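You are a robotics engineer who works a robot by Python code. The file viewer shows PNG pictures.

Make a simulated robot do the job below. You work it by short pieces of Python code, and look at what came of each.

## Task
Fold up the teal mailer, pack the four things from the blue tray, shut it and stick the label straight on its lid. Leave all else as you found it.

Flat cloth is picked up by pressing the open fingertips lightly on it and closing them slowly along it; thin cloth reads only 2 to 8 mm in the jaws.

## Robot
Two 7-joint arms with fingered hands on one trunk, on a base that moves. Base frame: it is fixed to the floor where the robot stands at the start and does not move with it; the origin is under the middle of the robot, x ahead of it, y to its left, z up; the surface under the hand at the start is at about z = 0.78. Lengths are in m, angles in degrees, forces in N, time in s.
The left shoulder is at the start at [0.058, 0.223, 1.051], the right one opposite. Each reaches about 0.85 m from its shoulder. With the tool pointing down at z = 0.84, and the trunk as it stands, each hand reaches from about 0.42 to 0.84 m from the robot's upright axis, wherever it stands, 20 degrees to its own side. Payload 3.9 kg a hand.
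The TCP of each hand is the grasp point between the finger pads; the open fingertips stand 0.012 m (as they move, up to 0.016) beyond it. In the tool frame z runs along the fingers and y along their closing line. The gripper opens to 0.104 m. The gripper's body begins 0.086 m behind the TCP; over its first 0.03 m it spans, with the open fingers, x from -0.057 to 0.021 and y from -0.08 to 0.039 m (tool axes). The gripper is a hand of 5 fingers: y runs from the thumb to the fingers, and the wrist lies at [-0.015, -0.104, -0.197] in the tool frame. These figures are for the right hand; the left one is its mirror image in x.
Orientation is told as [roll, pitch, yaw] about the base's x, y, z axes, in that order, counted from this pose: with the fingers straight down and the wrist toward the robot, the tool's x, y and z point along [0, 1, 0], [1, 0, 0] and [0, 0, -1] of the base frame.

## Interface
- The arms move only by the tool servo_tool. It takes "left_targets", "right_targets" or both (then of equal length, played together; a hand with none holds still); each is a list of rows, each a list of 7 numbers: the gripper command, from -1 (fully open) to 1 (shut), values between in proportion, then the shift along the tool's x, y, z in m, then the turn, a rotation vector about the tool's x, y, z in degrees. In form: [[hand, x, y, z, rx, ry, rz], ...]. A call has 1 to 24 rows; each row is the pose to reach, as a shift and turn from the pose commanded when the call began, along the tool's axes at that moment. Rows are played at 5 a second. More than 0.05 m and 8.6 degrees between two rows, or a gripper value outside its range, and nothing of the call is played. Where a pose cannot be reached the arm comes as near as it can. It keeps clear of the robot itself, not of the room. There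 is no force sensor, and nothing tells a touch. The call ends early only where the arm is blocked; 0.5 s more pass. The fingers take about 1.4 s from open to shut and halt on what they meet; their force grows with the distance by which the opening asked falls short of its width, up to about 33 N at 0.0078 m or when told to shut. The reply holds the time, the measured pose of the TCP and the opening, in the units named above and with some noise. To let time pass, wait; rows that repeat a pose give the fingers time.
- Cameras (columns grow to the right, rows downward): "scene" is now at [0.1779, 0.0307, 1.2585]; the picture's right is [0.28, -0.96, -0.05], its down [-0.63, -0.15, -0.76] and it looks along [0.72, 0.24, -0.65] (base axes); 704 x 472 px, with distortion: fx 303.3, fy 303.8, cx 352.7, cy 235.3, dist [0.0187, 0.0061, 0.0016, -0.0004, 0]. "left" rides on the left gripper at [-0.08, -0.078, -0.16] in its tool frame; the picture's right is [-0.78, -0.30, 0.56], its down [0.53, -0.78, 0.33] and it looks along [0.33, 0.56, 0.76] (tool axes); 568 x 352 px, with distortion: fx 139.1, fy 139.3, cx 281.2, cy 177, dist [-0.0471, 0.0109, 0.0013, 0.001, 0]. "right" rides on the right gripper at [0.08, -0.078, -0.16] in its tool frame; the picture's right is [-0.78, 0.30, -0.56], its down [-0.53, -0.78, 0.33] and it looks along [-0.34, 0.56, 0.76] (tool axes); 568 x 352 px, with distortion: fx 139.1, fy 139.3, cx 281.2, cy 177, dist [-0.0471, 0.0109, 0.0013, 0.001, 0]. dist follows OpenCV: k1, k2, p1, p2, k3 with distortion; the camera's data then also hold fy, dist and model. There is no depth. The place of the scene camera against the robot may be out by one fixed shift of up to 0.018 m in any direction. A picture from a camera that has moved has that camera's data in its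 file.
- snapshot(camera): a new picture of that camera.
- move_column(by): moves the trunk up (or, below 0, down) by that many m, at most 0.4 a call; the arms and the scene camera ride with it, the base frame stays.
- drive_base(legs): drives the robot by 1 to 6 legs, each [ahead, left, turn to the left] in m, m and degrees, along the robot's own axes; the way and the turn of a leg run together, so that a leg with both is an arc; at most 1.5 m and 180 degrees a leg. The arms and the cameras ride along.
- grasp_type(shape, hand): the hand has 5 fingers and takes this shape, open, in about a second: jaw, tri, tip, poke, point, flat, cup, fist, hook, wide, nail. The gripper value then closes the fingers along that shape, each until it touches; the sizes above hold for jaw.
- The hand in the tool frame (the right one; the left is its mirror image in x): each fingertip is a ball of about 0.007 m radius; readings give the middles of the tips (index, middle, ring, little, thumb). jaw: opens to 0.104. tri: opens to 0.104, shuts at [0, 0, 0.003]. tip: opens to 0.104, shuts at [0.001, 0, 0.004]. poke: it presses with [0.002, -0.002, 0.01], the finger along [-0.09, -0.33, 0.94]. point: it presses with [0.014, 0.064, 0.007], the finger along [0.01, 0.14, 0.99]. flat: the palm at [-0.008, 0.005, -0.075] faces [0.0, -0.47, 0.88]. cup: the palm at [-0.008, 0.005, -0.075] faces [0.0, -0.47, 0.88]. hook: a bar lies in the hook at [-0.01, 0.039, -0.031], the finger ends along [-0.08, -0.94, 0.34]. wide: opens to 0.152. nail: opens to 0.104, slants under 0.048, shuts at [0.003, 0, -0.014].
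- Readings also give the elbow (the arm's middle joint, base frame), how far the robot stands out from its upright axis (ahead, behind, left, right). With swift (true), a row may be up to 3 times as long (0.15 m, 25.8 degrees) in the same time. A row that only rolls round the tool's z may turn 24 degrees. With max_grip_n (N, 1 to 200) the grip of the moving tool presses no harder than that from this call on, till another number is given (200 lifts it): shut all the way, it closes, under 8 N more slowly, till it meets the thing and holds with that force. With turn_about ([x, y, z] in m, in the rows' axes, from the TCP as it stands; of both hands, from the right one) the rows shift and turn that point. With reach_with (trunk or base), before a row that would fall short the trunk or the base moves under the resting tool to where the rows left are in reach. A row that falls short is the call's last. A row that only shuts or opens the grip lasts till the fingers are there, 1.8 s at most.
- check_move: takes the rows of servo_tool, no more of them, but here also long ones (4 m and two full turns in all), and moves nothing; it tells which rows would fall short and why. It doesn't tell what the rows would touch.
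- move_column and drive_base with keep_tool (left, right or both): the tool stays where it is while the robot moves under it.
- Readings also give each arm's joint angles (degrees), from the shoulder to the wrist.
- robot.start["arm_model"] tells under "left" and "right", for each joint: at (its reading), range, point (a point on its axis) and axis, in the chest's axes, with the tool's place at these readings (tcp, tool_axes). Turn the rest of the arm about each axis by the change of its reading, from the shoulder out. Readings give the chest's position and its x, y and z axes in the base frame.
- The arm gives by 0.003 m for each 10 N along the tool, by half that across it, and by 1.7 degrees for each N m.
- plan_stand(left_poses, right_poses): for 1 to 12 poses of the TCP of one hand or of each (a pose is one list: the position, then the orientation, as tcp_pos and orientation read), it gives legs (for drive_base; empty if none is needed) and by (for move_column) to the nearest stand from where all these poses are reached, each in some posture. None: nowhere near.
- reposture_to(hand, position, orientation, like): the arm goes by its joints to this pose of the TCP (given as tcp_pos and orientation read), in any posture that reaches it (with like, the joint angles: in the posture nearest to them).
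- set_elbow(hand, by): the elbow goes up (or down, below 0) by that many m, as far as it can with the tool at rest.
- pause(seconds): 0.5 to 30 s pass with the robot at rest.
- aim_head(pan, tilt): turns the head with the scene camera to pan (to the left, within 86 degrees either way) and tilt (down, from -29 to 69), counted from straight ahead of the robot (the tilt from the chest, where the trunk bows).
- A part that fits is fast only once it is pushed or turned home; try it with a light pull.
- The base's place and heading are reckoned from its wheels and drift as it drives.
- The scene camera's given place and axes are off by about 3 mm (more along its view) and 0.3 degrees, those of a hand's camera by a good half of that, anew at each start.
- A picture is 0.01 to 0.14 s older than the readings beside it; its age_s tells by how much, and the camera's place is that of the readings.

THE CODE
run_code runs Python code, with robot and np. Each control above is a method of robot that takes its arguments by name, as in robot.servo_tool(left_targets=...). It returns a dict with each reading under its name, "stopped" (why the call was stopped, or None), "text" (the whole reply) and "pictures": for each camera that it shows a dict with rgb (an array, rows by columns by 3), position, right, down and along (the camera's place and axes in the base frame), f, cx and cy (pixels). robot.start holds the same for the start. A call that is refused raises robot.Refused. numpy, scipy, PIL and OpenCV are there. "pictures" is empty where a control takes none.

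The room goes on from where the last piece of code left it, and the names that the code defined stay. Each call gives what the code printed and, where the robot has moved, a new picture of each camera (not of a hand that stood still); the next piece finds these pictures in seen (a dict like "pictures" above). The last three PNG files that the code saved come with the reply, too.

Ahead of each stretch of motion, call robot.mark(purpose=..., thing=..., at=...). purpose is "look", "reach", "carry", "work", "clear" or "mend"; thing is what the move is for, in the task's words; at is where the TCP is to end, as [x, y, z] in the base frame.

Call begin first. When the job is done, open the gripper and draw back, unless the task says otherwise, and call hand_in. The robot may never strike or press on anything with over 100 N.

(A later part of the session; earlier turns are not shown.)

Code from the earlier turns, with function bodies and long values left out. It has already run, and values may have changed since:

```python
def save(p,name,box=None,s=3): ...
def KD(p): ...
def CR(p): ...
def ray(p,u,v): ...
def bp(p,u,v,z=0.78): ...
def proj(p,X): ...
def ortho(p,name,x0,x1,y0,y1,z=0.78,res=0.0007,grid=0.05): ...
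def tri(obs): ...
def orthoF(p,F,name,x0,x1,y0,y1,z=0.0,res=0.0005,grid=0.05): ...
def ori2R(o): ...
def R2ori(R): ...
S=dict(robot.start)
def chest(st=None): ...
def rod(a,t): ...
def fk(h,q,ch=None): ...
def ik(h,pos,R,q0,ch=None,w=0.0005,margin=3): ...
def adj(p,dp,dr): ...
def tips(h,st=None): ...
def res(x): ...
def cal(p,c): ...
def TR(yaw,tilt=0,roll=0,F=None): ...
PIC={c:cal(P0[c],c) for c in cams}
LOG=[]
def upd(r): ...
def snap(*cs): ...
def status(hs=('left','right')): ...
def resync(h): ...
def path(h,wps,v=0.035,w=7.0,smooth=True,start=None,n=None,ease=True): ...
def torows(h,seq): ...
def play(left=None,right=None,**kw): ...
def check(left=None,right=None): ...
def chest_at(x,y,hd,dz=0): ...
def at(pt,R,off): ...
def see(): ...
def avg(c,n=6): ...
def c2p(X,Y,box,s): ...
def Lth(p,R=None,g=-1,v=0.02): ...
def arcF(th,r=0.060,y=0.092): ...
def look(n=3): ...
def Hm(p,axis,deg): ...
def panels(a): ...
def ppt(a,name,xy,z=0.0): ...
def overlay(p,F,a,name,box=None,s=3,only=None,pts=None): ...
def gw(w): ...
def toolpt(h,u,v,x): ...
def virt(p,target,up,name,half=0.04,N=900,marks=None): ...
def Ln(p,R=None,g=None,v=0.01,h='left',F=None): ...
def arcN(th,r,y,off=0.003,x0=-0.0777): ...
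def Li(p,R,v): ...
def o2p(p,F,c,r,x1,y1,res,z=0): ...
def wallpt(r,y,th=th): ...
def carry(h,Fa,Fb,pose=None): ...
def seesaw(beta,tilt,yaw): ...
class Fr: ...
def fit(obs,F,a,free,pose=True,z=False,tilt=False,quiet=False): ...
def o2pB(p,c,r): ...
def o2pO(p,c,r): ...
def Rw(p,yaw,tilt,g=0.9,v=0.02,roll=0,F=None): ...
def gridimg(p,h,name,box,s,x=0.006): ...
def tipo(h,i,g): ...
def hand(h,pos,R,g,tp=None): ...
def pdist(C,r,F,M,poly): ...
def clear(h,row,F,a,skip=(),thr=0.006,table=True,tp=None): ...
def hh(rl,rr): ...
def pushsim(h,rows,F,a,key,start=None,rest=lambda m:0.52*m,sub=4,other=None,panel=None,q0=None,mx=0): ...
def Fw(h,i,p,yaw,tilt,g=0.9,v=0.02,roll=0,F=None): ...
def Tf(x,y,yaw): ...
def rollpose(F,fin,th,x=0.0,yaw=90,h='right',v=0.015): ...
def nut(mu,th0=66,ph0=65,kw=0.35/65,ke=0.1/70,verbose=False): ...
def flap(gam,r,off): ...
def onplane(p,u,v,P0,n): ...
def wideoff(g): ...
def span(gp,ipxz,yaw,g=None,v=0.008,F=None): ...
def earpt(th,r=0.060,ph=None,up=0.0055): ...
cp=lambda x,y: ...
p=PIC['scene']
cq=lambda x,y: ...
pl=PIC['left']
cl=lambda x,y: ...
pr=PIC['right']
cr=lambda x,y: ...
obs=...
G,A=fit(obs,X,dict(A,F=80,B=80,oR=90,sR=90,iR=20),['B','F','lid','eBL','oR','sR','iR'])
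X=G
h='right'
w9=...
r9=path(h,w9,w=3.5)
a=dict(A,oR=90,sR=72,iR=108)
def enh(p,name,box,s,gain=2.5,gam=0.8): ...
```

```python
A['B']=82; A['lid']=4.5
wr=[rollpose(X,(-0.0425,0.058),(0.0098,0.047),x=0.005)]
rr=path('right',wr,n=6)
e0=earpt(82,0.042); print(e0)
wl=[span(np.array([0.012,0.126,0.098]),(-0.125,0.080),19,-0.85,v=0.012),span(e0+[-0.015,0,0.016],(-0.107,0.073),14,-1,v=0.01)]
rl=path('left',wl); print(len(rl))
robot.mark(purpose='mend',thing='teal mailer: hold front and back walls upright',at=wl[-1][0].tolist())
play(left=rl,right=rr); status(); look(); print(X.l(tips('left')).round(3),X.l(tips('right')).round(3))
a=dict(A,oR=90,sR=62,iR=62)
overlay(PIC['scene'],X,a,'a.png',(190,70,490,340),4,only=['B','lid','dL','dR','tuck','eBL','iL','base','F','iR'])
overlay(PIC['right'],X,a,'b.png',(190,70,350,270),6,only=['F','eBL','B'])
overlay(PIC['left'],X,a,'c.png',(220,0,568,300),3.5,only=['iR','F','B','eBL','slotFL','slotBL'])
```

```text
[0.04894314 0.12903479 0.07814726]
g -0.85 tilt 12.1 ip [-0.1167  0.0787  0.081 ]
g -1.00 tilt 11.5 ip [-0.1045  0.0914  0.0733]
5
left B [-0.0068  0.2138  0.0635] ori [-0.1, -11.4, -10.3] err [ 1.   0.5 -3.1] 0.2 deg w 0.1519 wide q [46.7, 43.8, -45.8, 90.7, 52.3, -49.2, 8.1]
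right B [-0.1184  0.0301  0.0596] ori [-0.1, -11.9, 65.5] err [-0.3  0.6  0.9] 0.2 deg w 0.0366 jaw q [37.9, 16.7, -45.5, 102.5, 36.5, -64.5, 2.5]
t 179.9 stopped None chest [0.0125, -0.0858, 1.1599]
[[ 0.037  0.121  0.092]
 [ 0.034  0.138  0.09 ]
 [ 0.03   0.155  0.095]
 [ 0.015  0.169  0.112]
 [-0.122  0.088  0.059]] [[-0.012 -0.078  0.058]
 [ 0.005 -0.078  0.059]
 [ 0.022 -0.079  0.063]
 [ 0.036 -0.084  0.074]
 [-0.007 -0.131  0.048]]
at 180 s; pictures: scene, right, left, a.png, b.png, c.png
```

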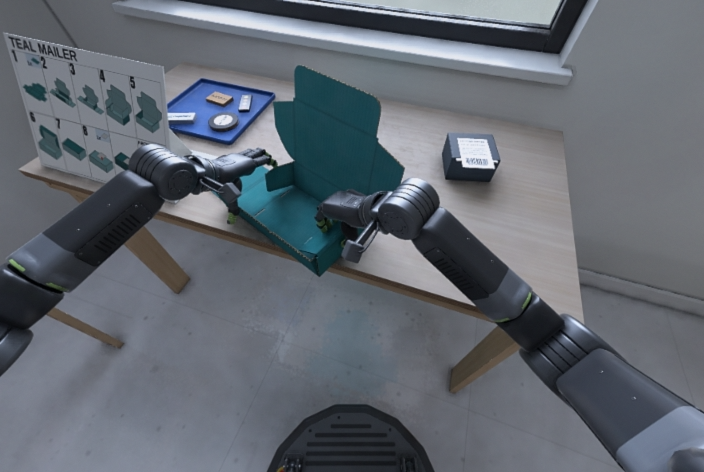

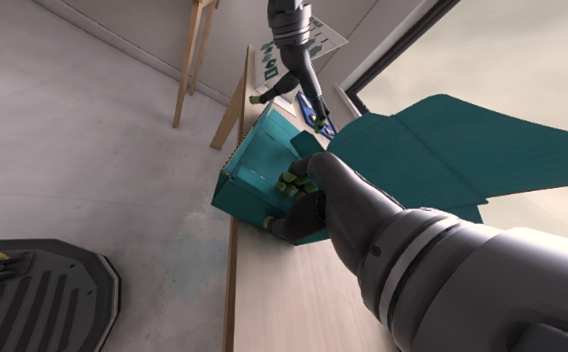

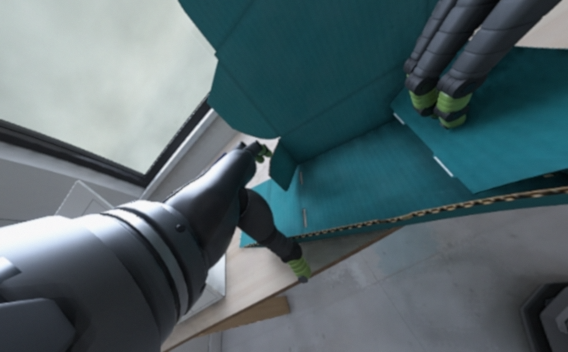

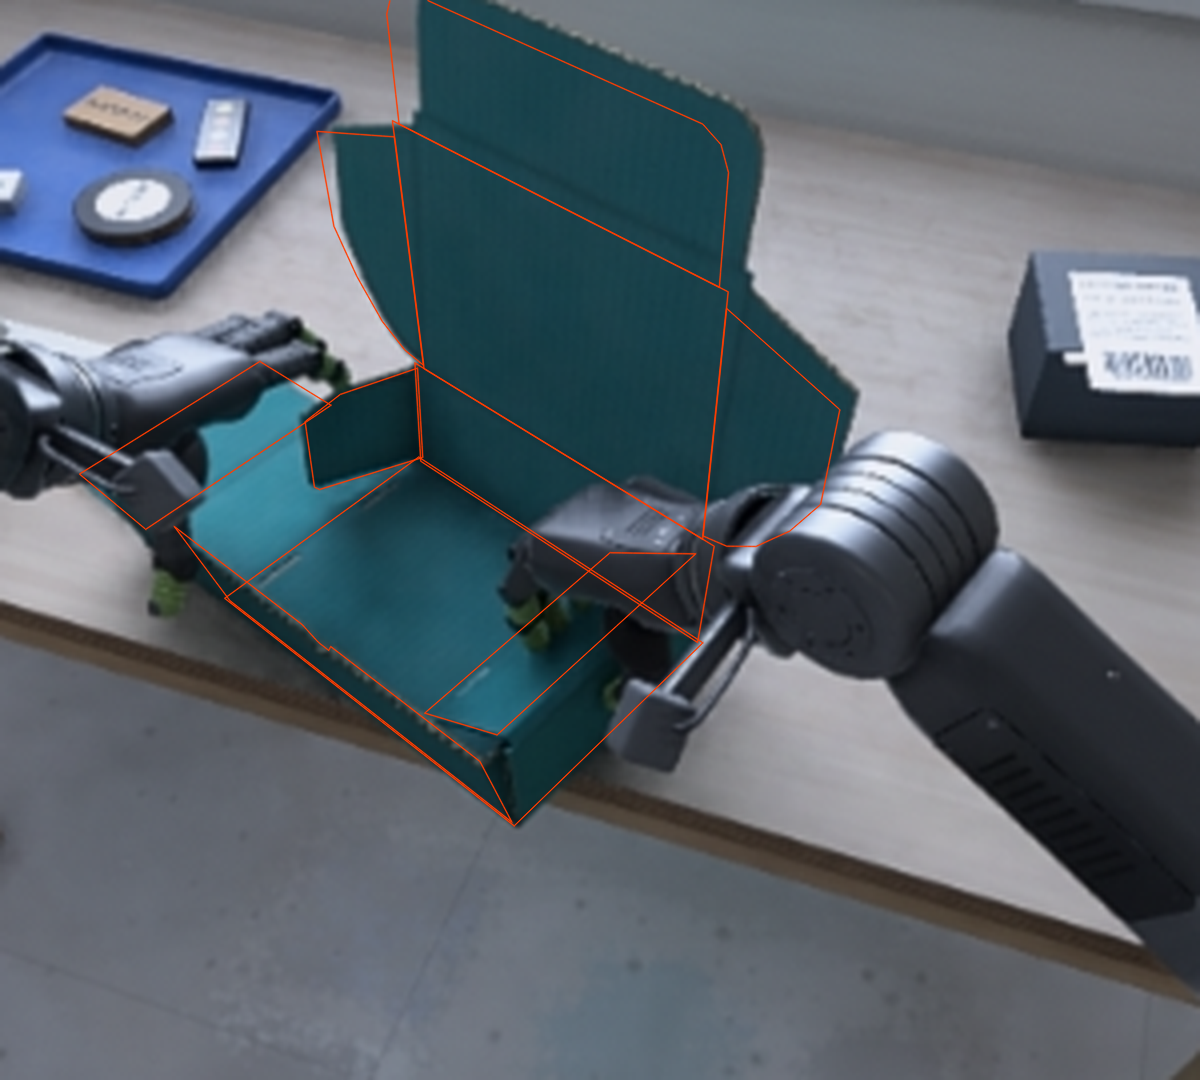

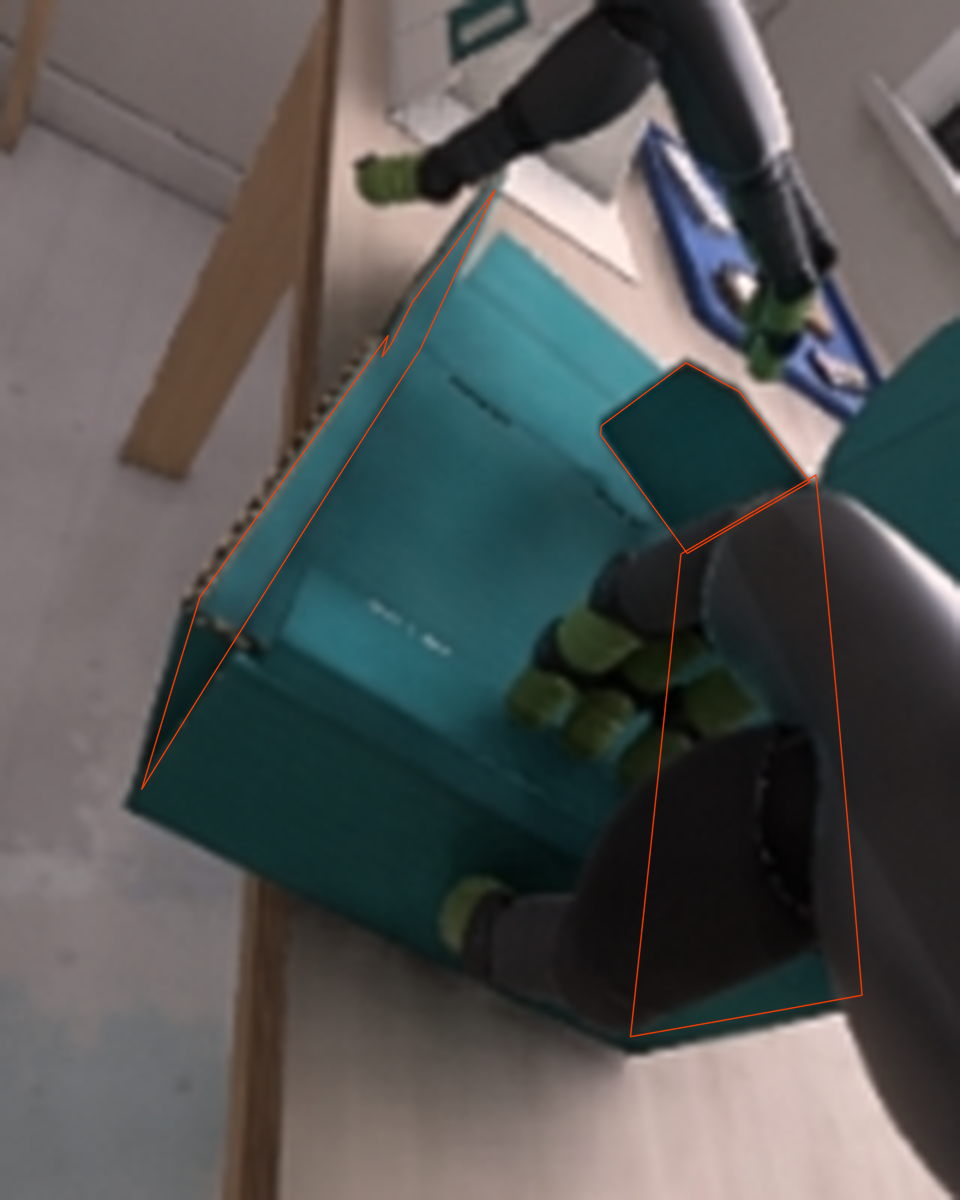

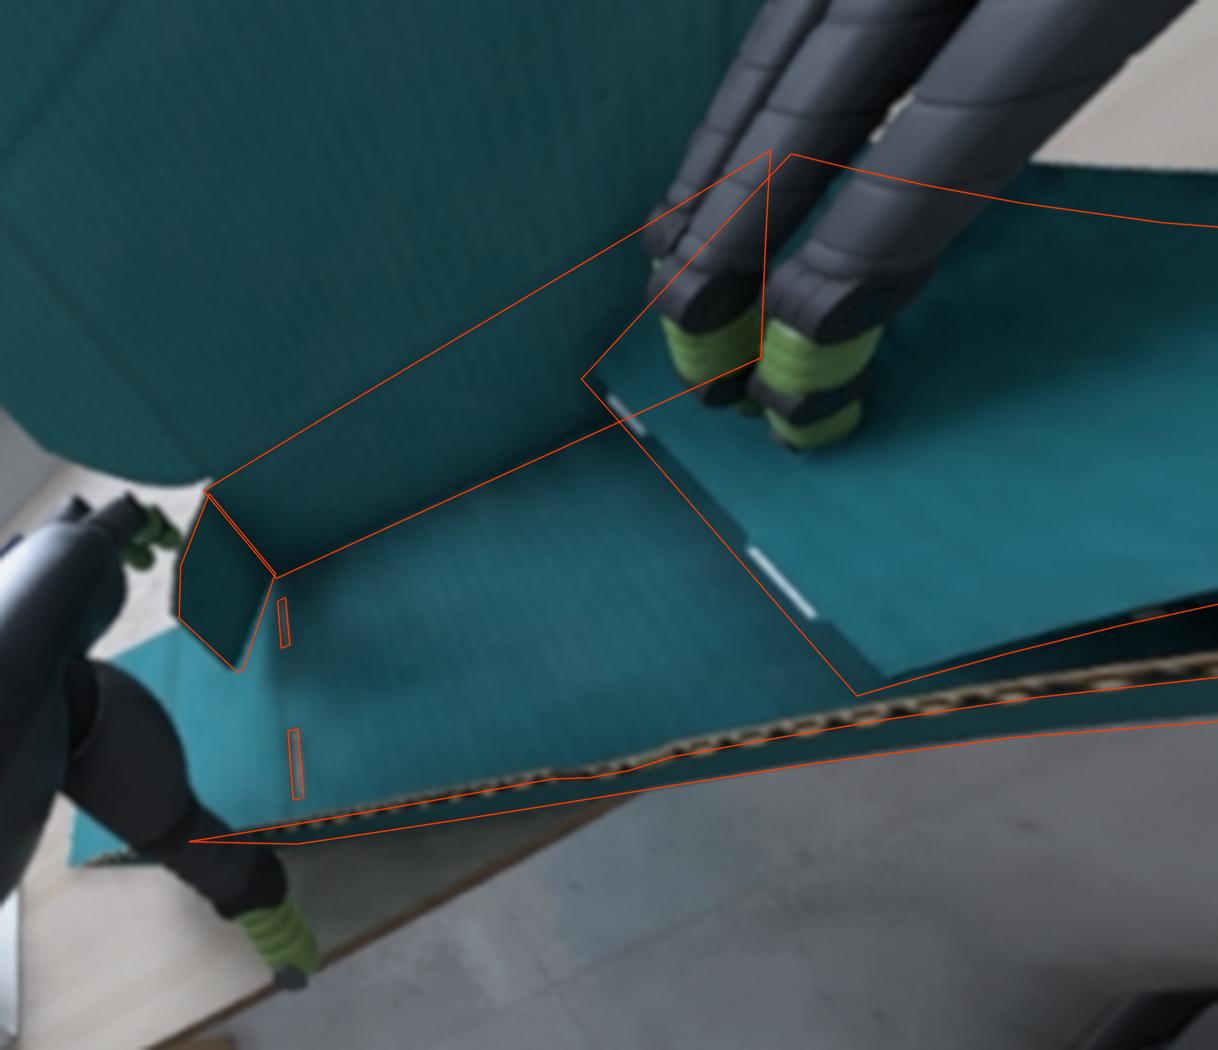

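```python
p=PIC['scene']; cq=lambda x,y:c2p(x,y,(190,70),4)
pl=PIC['left']; cl=lambda x,y:c2p(x,y,(220,0),3.5)
pr=PIC['right']; cr=lambda x,y:c2p(x,y,(190,70),6)
obs=[(p,cq(515,827),'base',(-0.079,-0.121,-0.003)),(p,cq(279,569),'base',(-0.042,0.114)),(pl,cl(283,623),'base',(0.042,0.114)),(pl,cl(295,765),'base',(-0.042,0.114)),(pr,cr(125,804),'base',(-0.079,-0.121,-0.003)),(pr,cr(635,1054),'base',(0.079,-0.121,-0.003)),(pr,cr(503,232),'iL',(-0.0735,0.2755)),
(p,cq(860,393),'dR',(0.279,-0.175)),(p,cq(332,127),'dL',(0.279,0.175)),(pl,cl(236,671),'eBL',(0.0835,0.190)),(pl,cl(175,613),'eBL',(0.1355,0.1916,-0.0015)),(pr,cr(686,360),'eBL',(0.1355,0.1916)),(pr,cr(599,429),'eBL',(0.0835,0.190)),(p,cq(302,418),'eBL',(0.1355,0.1916,-0.0015)),(p,cq(314,490),'eBL',(0.0835,0.190)),(pl,cl(209,484),'B',(0.1545,0.117)),(pr,cr(187,594),'F',(-0.1545,-0.118,-0.003)),(pl,cl(887,680),'iR',(-0.0735,-0.2755,-0.003)),(pr,cr(306,563),'iR',(-0.0735,-0.2755,-0.003)),(pr,cr(233,655),'oR',(-0.079,-0.1955,-0.003))]
G,A=fit(obs,X,dict(A,F=80,B=80,oR=88,sR=62,iR=62),['B','F','lid','eBL','oR','iR'])
X=G
r_=0.040; th=A['B']
wl=[span(earpt(th,r_)+[-0.012,0,0.014],(-0.10,0.090),14,-1,v=0.008),span(earpt(th,r_)+[0,0,0.005],(-0.09,0.090),14,-1,v=0.006),span(earpt(th,r_)+[0,0,-0.003],(-0.09,0.089),14,-1,v=0.003),span(earpt(86,r_)+[0,0,-0.004],(-0.095,0.088),14,-1,v=0.003),span(earpt(90,r_)+[0,0,-0.005],(-0.10,0.087),14,-1,v=0.003)]
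rl=path('left',wl); print(len(rl))
robot.mark(purpose='work',thing='teal mailer: hold front and back walls upright',at=wl[-1][0].tolist())
play(left=rl); status(); look(); print(X.l(tips('left')).round(3),X.l(tips('right')).round(3))
a=dict(A,B=90)
overlay(PIC['scene'],X,a,'a.png',(190,70,490,340),4,only=['B','lid','dL','dR','tuck','eBL','iL','base','F','iR'])
overlay(PIC['right'],X,a,'b.png',(190,70,350,270),6,only=['F','eBL','B'])
overlay(PIC['left'],X,a,'c.png',(220,0,568,300),3.5,only=['iR','F','B','eBL','slotFL','slotBL'])
```

```text
pose [0.5295 0.172  0.7823] T [0.0727 0.0767 0.    ] yaw -24.15 pitch 0.0 roll 0.0 {'B': 80.6, 'F': 81.2, 'lid': 0.5, 'eBL': 73.4, 'oR': 86.7, 'iR': 67.9} res [0.6, 0.5, 0.2, -0.3, 0.2, -0.1, 0.3, -0.4, 0.5, 0.3, -1.1, -0.3, 0.5, -0.2, -0.8, 0.6, 0.8, -0.8, 0.7, -0.1, -0.1, 0.6, 0.8, 0.3, 0.6, -0.1, 0.7, -0.3, 0.6, -0.8, -1.5, 1.7, -0.2, 0.5, 0.1, 2.7, 1.4, -0.2, 0.7, 2.1]
g -1.00 tilt 4.3 ip [-0.0991  0.0907  0.09  ]
g -1.00 tilt 0.8 ip [-0.087   0.0908  0.0899]
g -1.00 tilt -1.9 ip [-0.0866  0.0909  0.0887]
g -1.00 tilt -3.1 ip [-0.0932  0.0909  0.0879]
g -1.00 tilt -4.1 ip [-0.0978  0.091   0.0868]
10
left B [-0.006   0.2116  0.066 ] ori [0.0, 2.8, -10.2] err [1.5 0.9 3.3] 1.3 deg w 0.1517 wide q [56.2, 37.8, -50.0, 81.9, 56.0, -65.6, 6.1]
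right B [-0.1188  0.0297  0.0593] ori [-0.1, -11.9, 65.5] err [-0.6  0.1  0.6] 0.2 deg w 0.037 jaw q [37.9, 16.7, -45.5, 102.3, 36.6, -64.4, 2.5]
t 182.3 stopped None chest [0.011, -0.0863, 1.1598]
[[ 0.047  0.122  0.074]
 [ 0.041  0.138  0.072]
 [ 0.038  0.155  0.077]
 [ 0.027  0.17   0.097]
 [-0.118  0.088  0.083]] [[-0.013 -0.078  0.057]
 [ 0.005 -0.078  0.059]
 [ 0.022 -0.08   0.062]
 [ 0.036 -0.085  0.073]
 [-0.007 -0.131  0.048]]
at 182 s; pictures: scene, left, a.png, b.png, c.png
```

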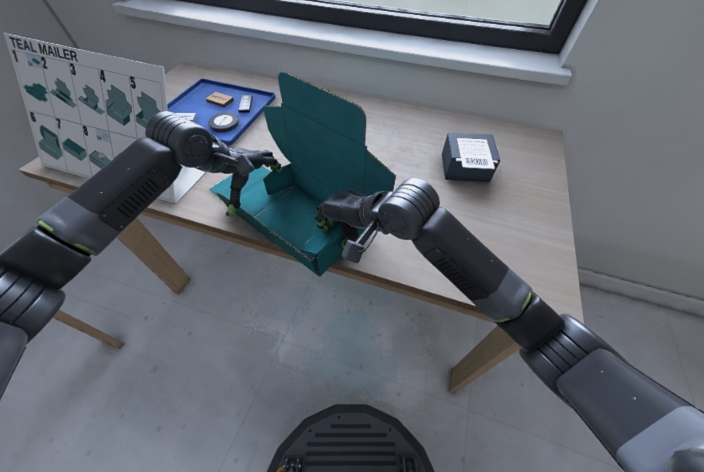

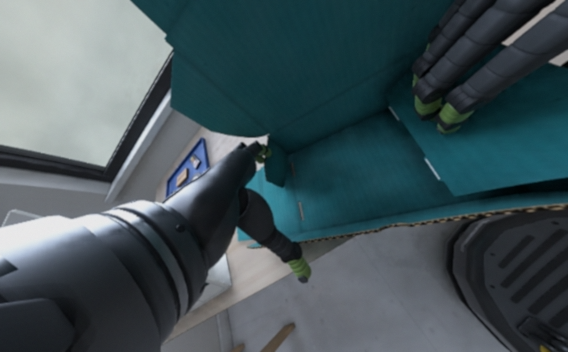

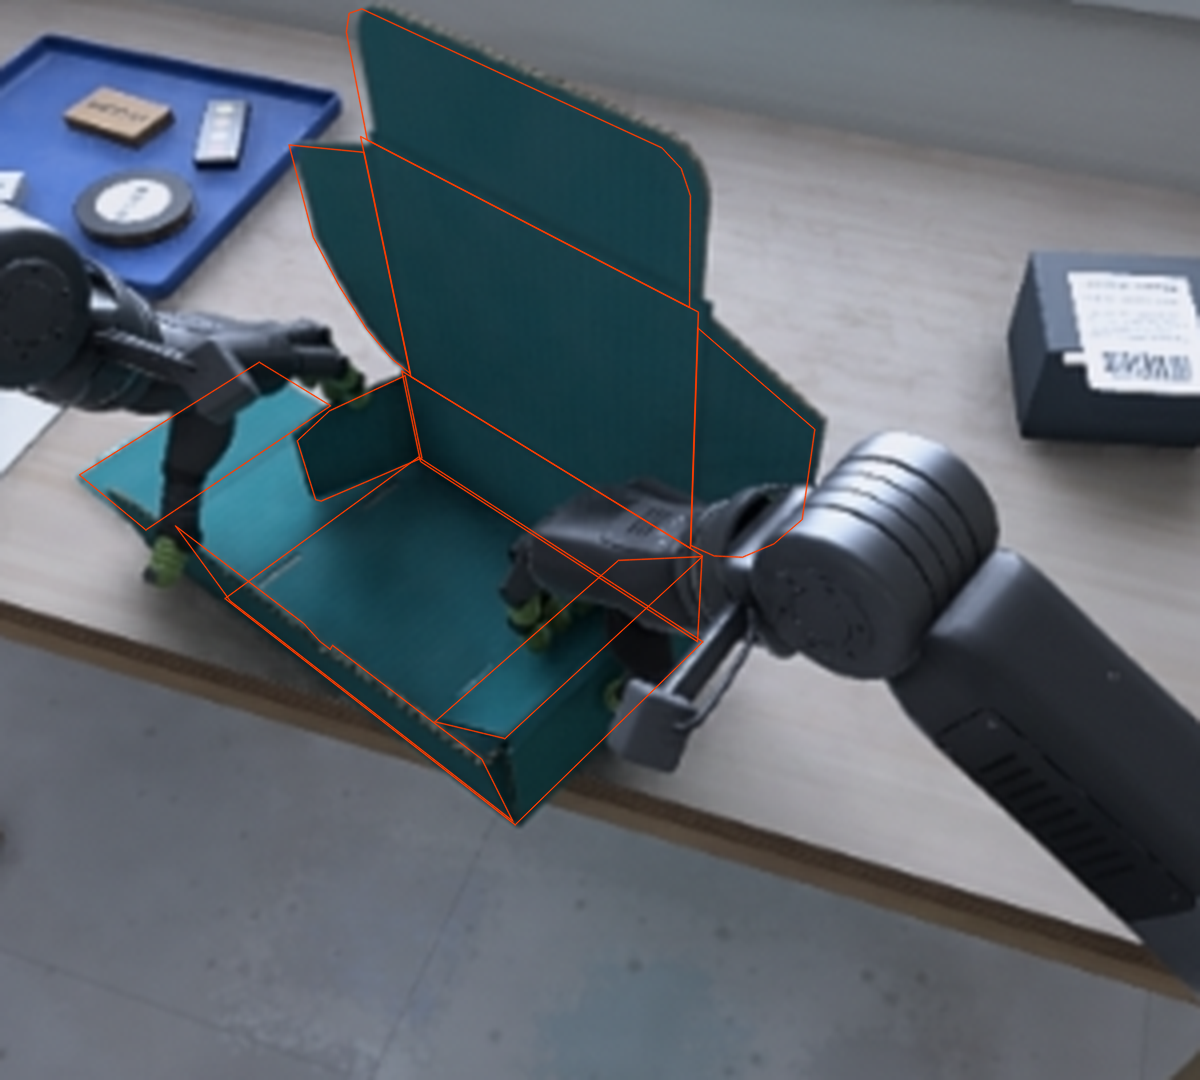

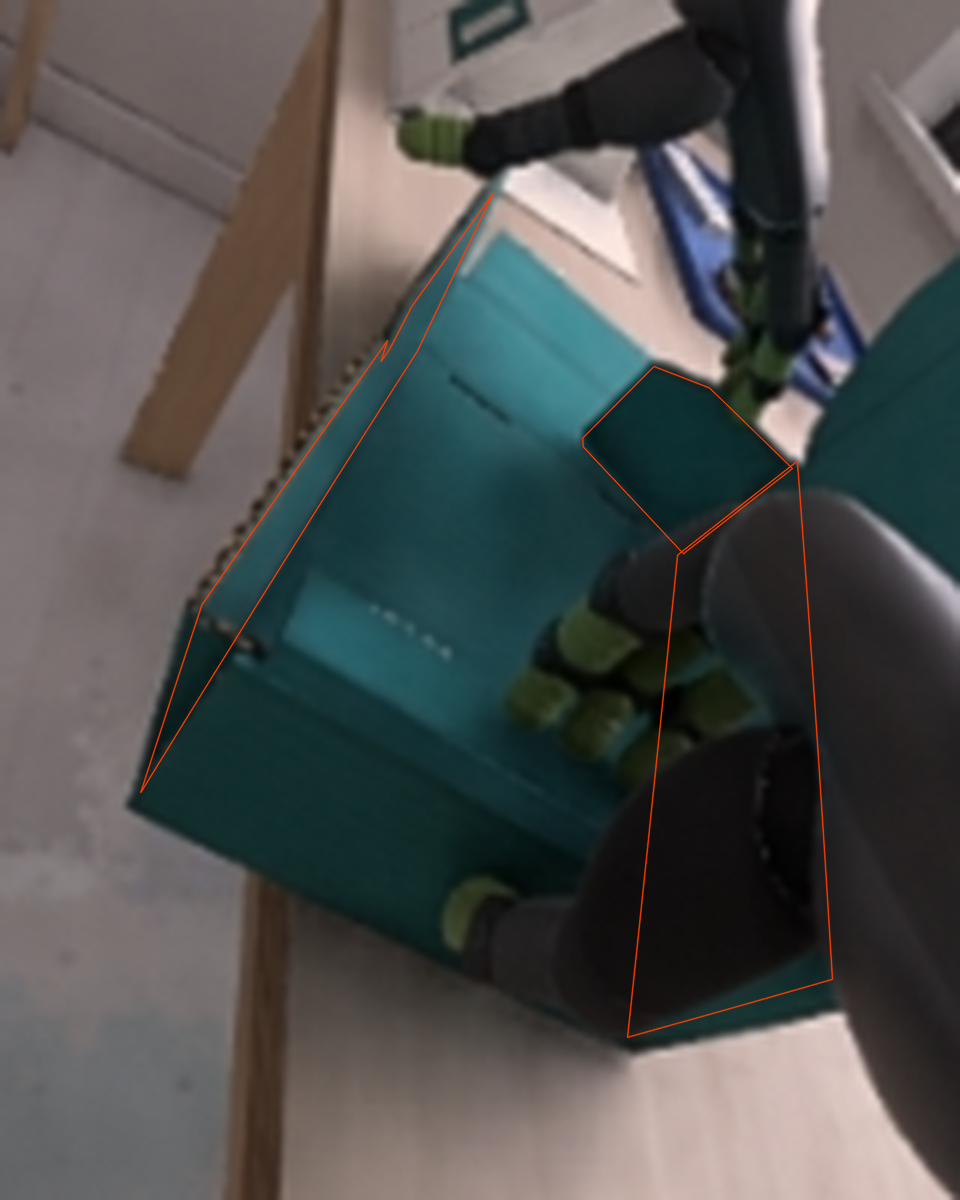

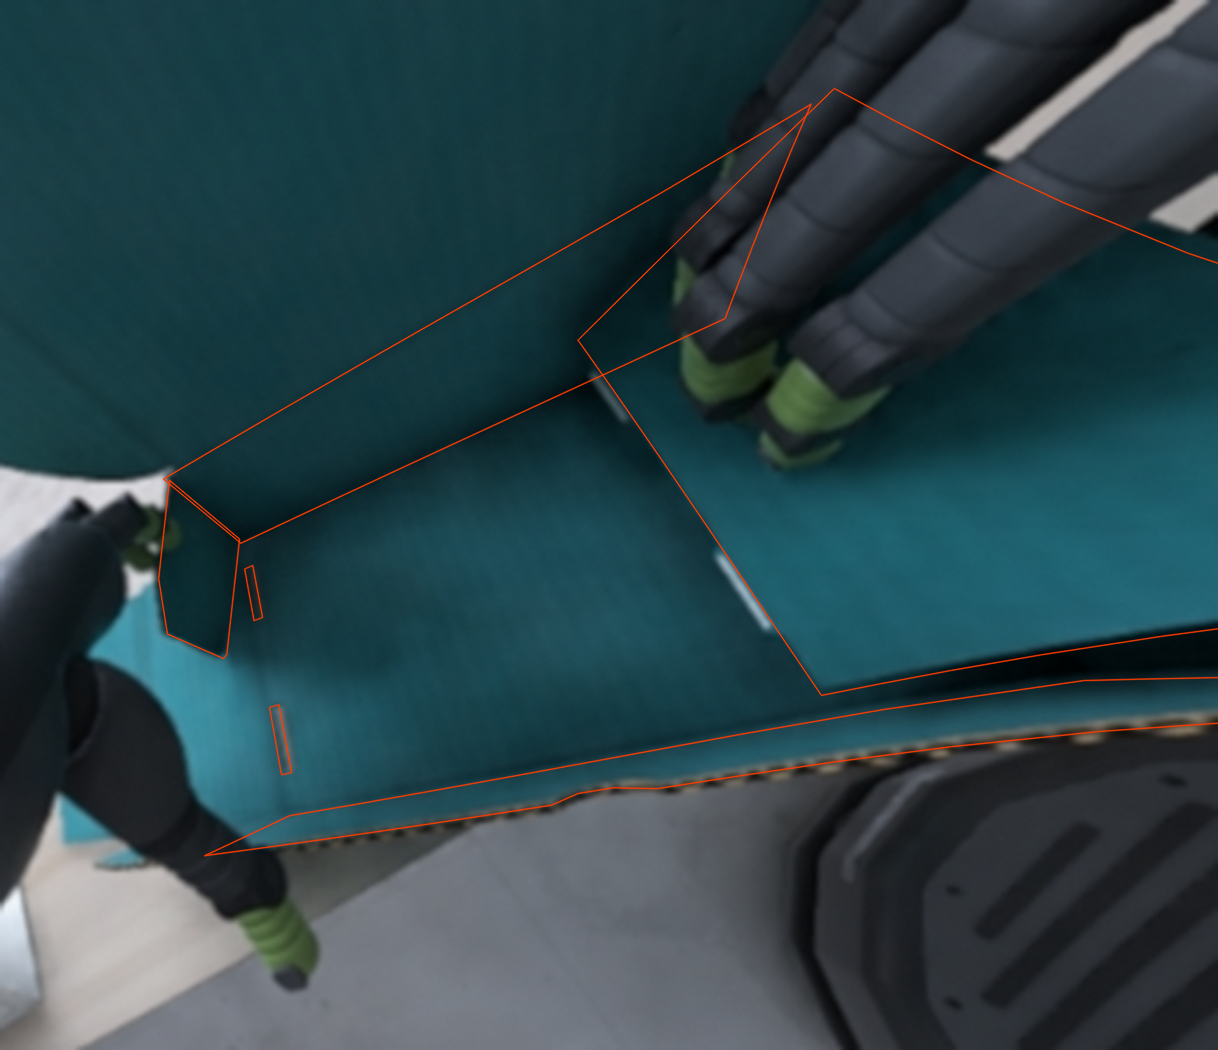

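```python
gp=earpt(90,r_)+[0,0,-0.005]
wl=[span(gp+[-0.001,0,0],(-0.10,0.075),14,-1,v=0.004),span(gp+[-0.001,0,0],(-0.10,0.065),14,-1,v=0.004)]
rl=path('left',wl,w=1.6); print(len(rl))
robot.mark(purpose='work',thing='teal mailer: hold front and back walls upright',at=wl[-1][0].tolist())
play(left=rl); status(); look(); print(X.l(tips('left')).round(3),X.l(tips('right')).round(3))
a=dict(A,B=90,F=89)
overlay(PIC['scene'],X,a,'a.png',(190,70,490,340),4,only=['B','lid','dL','dR','tuck','eBL','iL','base','F','iR'])
overlay(PIC['right'],X,a,'b.png',(190,70,350,270),6,only=['F','eBL','B'])
overlay(PIC['left'],X,a,'c.png',(220,0,568,300),3.5,only=['iR','F','B','eBL','slotFL','slotBL'])
```

```text
g -1.00 tilt 0.6 ip [-0.0998  0.0908  0.075 ]
g -1.00 tilt 4.6 ip [-0.0999  0.0907  0.065 ]
7
left B [-0.0074  0.2129  0.0525] ori [-0.3, -5.2, -10.1] err [-1.4  1.7  2.1] 0.7 deg w 0.1517 wide q [50.8, 41.2, -49.0, 86.3, 53.9, -54.9, 7.7]
right B [-0.1188  0.0297  0.0593] ori [-0.1, -11.9, 65.5] err [-0.6  0.1  0.6] 0.2 deg w 0.037 jaw q [37.9, 16.7, -45.5, 102.4, 36.6, -64.5, 2.5]
t 184.4 stopped None chest [0.0112, -0.0863, 1.1596]
[[ 0.042  0.121  0.072]
 [ 0.037  0.138  0.07 ]
 [ 0.034  0.155  0.075]
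 [ 0.02   0.169  0.094]
 [-0.122  0.087  0.059]] [[-0.013 -0.078  0.057]
 [ 0.005 -0.078  0.059]
 [ 0.022 -0.08   0.062]
 [ 0.036 -0.085  0.073]
 [-0.007 -0.131  0.048]]
at 184 s; pictures: scene, left, a.png, b.png, c.png
```

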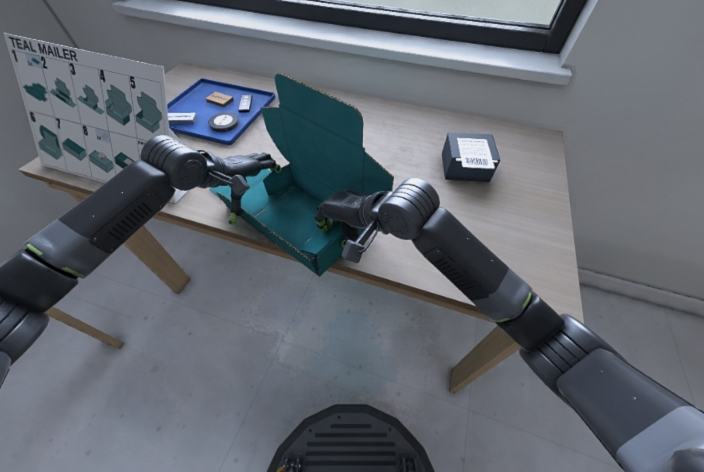

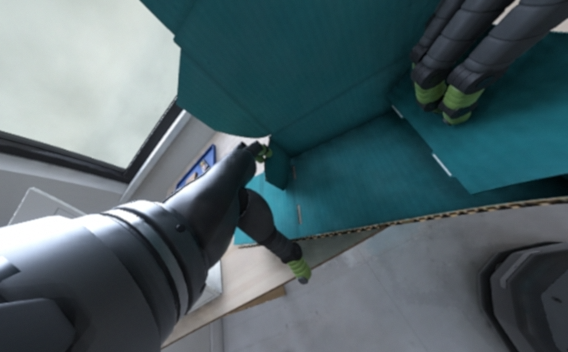

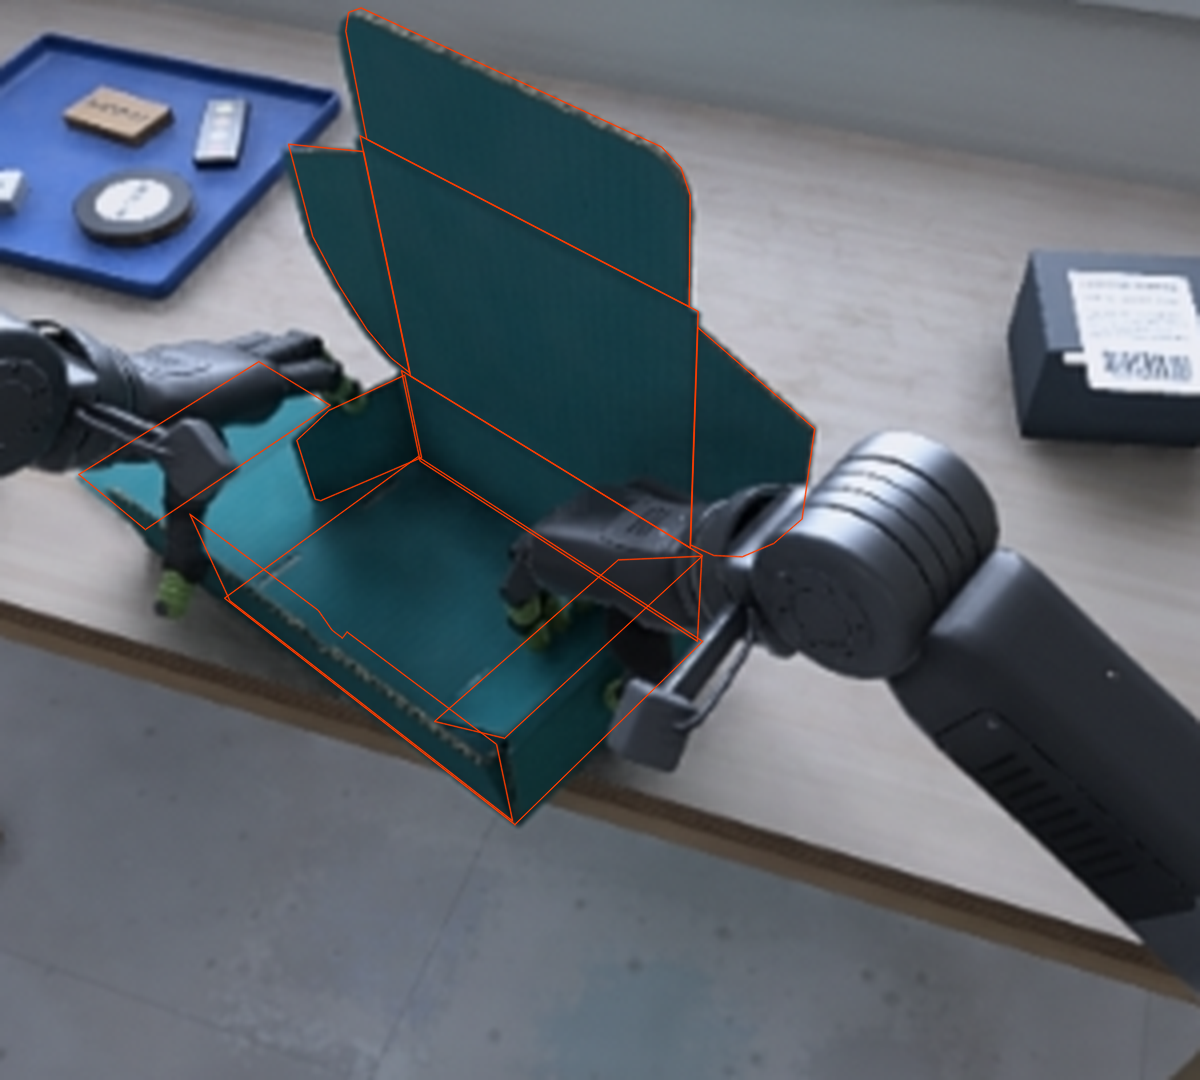

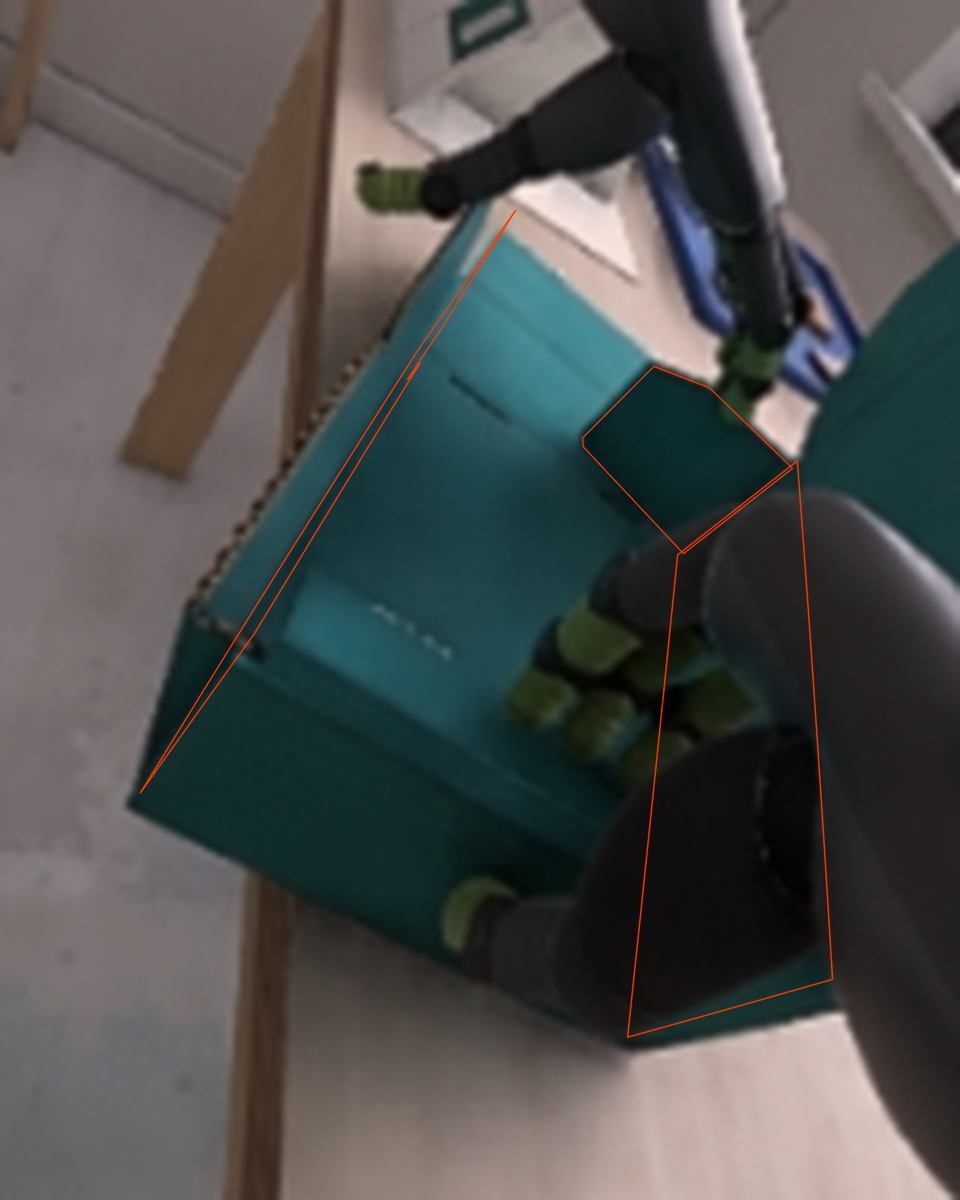

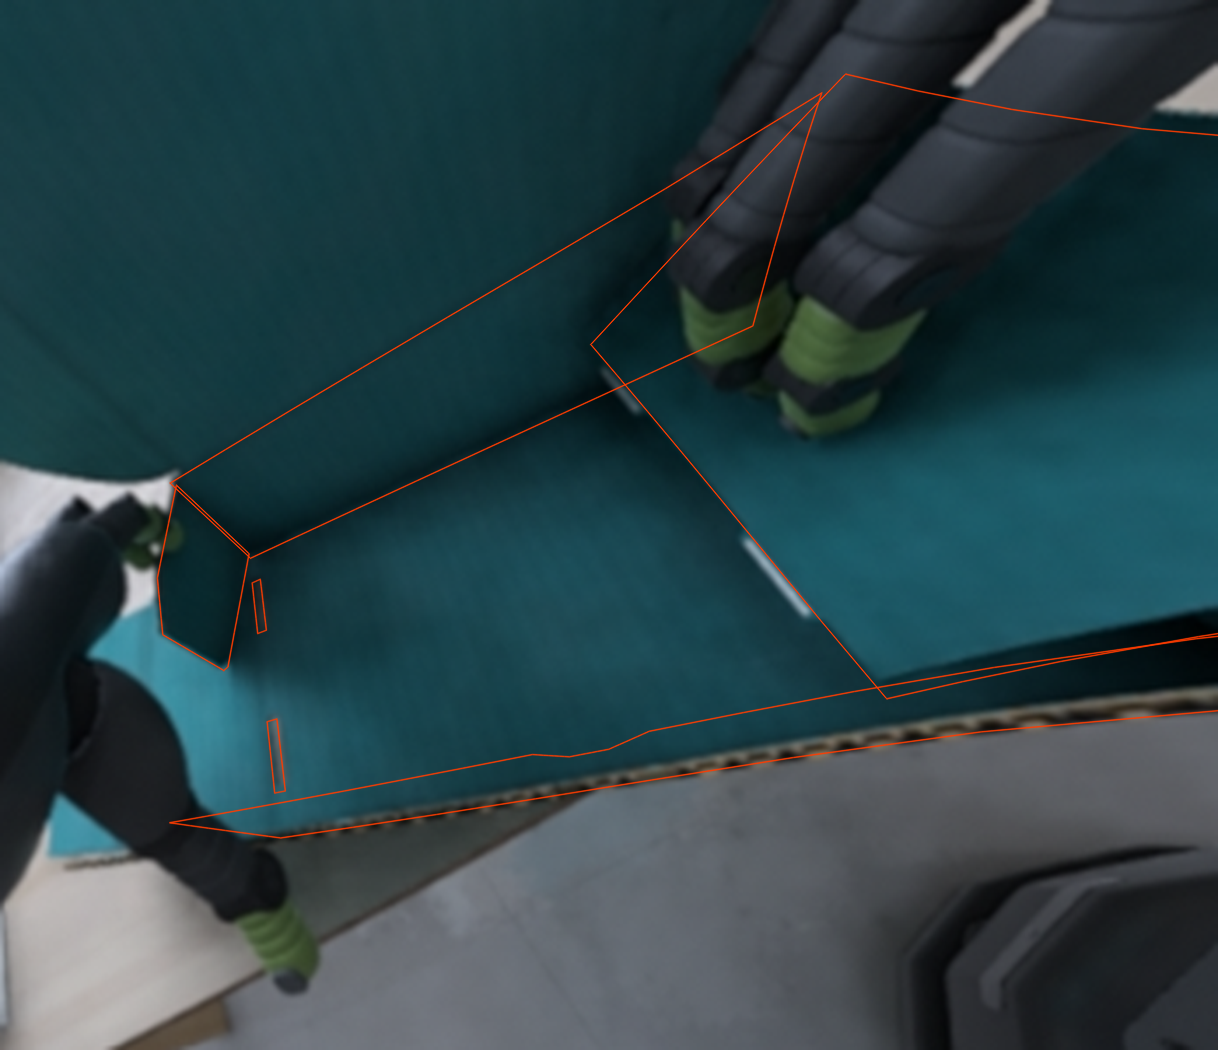

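```python
wl=[span(gp+[0.000,0,0],(-0.0885,0.066),14,None,v=0.002)]
rl=path('left',wl,n=6)
robot.mark(purpose='work',thing='teal mailer: hold front and back walls upright',at=wl[-1][0].tolist())
play(left=rl); status(); look(); print(S['left_fingertips'],X.l(tips('left')).round(3),X.l(tips('right')).round(3))
a=dict(A,B=90,F=89)
overlay(PIC['scene'],X,a,'a.png',(190,70,490,340),4,only=['B','lid','dL','dR','tuck','eBL','iL','base','F','iR'])
overlay(PIC['right'],X,a,'b.png',(190,70,350,270),6,only=['F','eBL','B'])
overlay(PIC['left'],X,a,'c.png',(220,0,568,300),3.5,only=['iR','F','B','eBL','slotFL','slotBL'])
```

```text
g -0.74 tilt 7.5 ip [-0.0879  0.0938  0.066 ]
left B [0.0009 0.2066 0.0549] ori [-0.2, -7.4, -10.0] err [-1.5 -0.3  0.7] 0.2 deg w 0.1445 wide q [50.4, 40.6, -48.6, 85.8, 53.0, -52.8, 7.6]
right B [-0.1176  0.0284  0.0595] ori [-0.1, -11.9, 65.5] err [ 0.9 -0.8  0.8] 0.2 deg w 0.0366 jaw q [37.9, 16.7, -45.5, 102.4, 36.6, -64.5, 2.5]
t 186.3 stopped None chest [0.0114, -0.0863, 1.1596]
[[-0.0062, 0.0777, -0.0097], [0.0112, 0.0781, -0.0096], [0.027, 0.0737, -0.0084], [0.0418, 0.0699, -0.0283], [-0.0001, -0.0772, -0.0092]] [[ 0.046  0.12   0.072]
 [ 0.042  0.137  0.072]
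 [ 0.034  0.152  0.07 ]
 [ 0.025  0.165  0.09 ]
 [-0.104  0.089  0.052]] [[-0.012 -0.08   0.059]
 [ 0.006 -0.078  0.059]
 [ 0.023 -0.08   0.063]
 [ 0.037 -0.085  0.074]
 [-0.006 -0.131  0.048]]
at 186 s; pictures: scene, left, a.png, b.png, c.png
```

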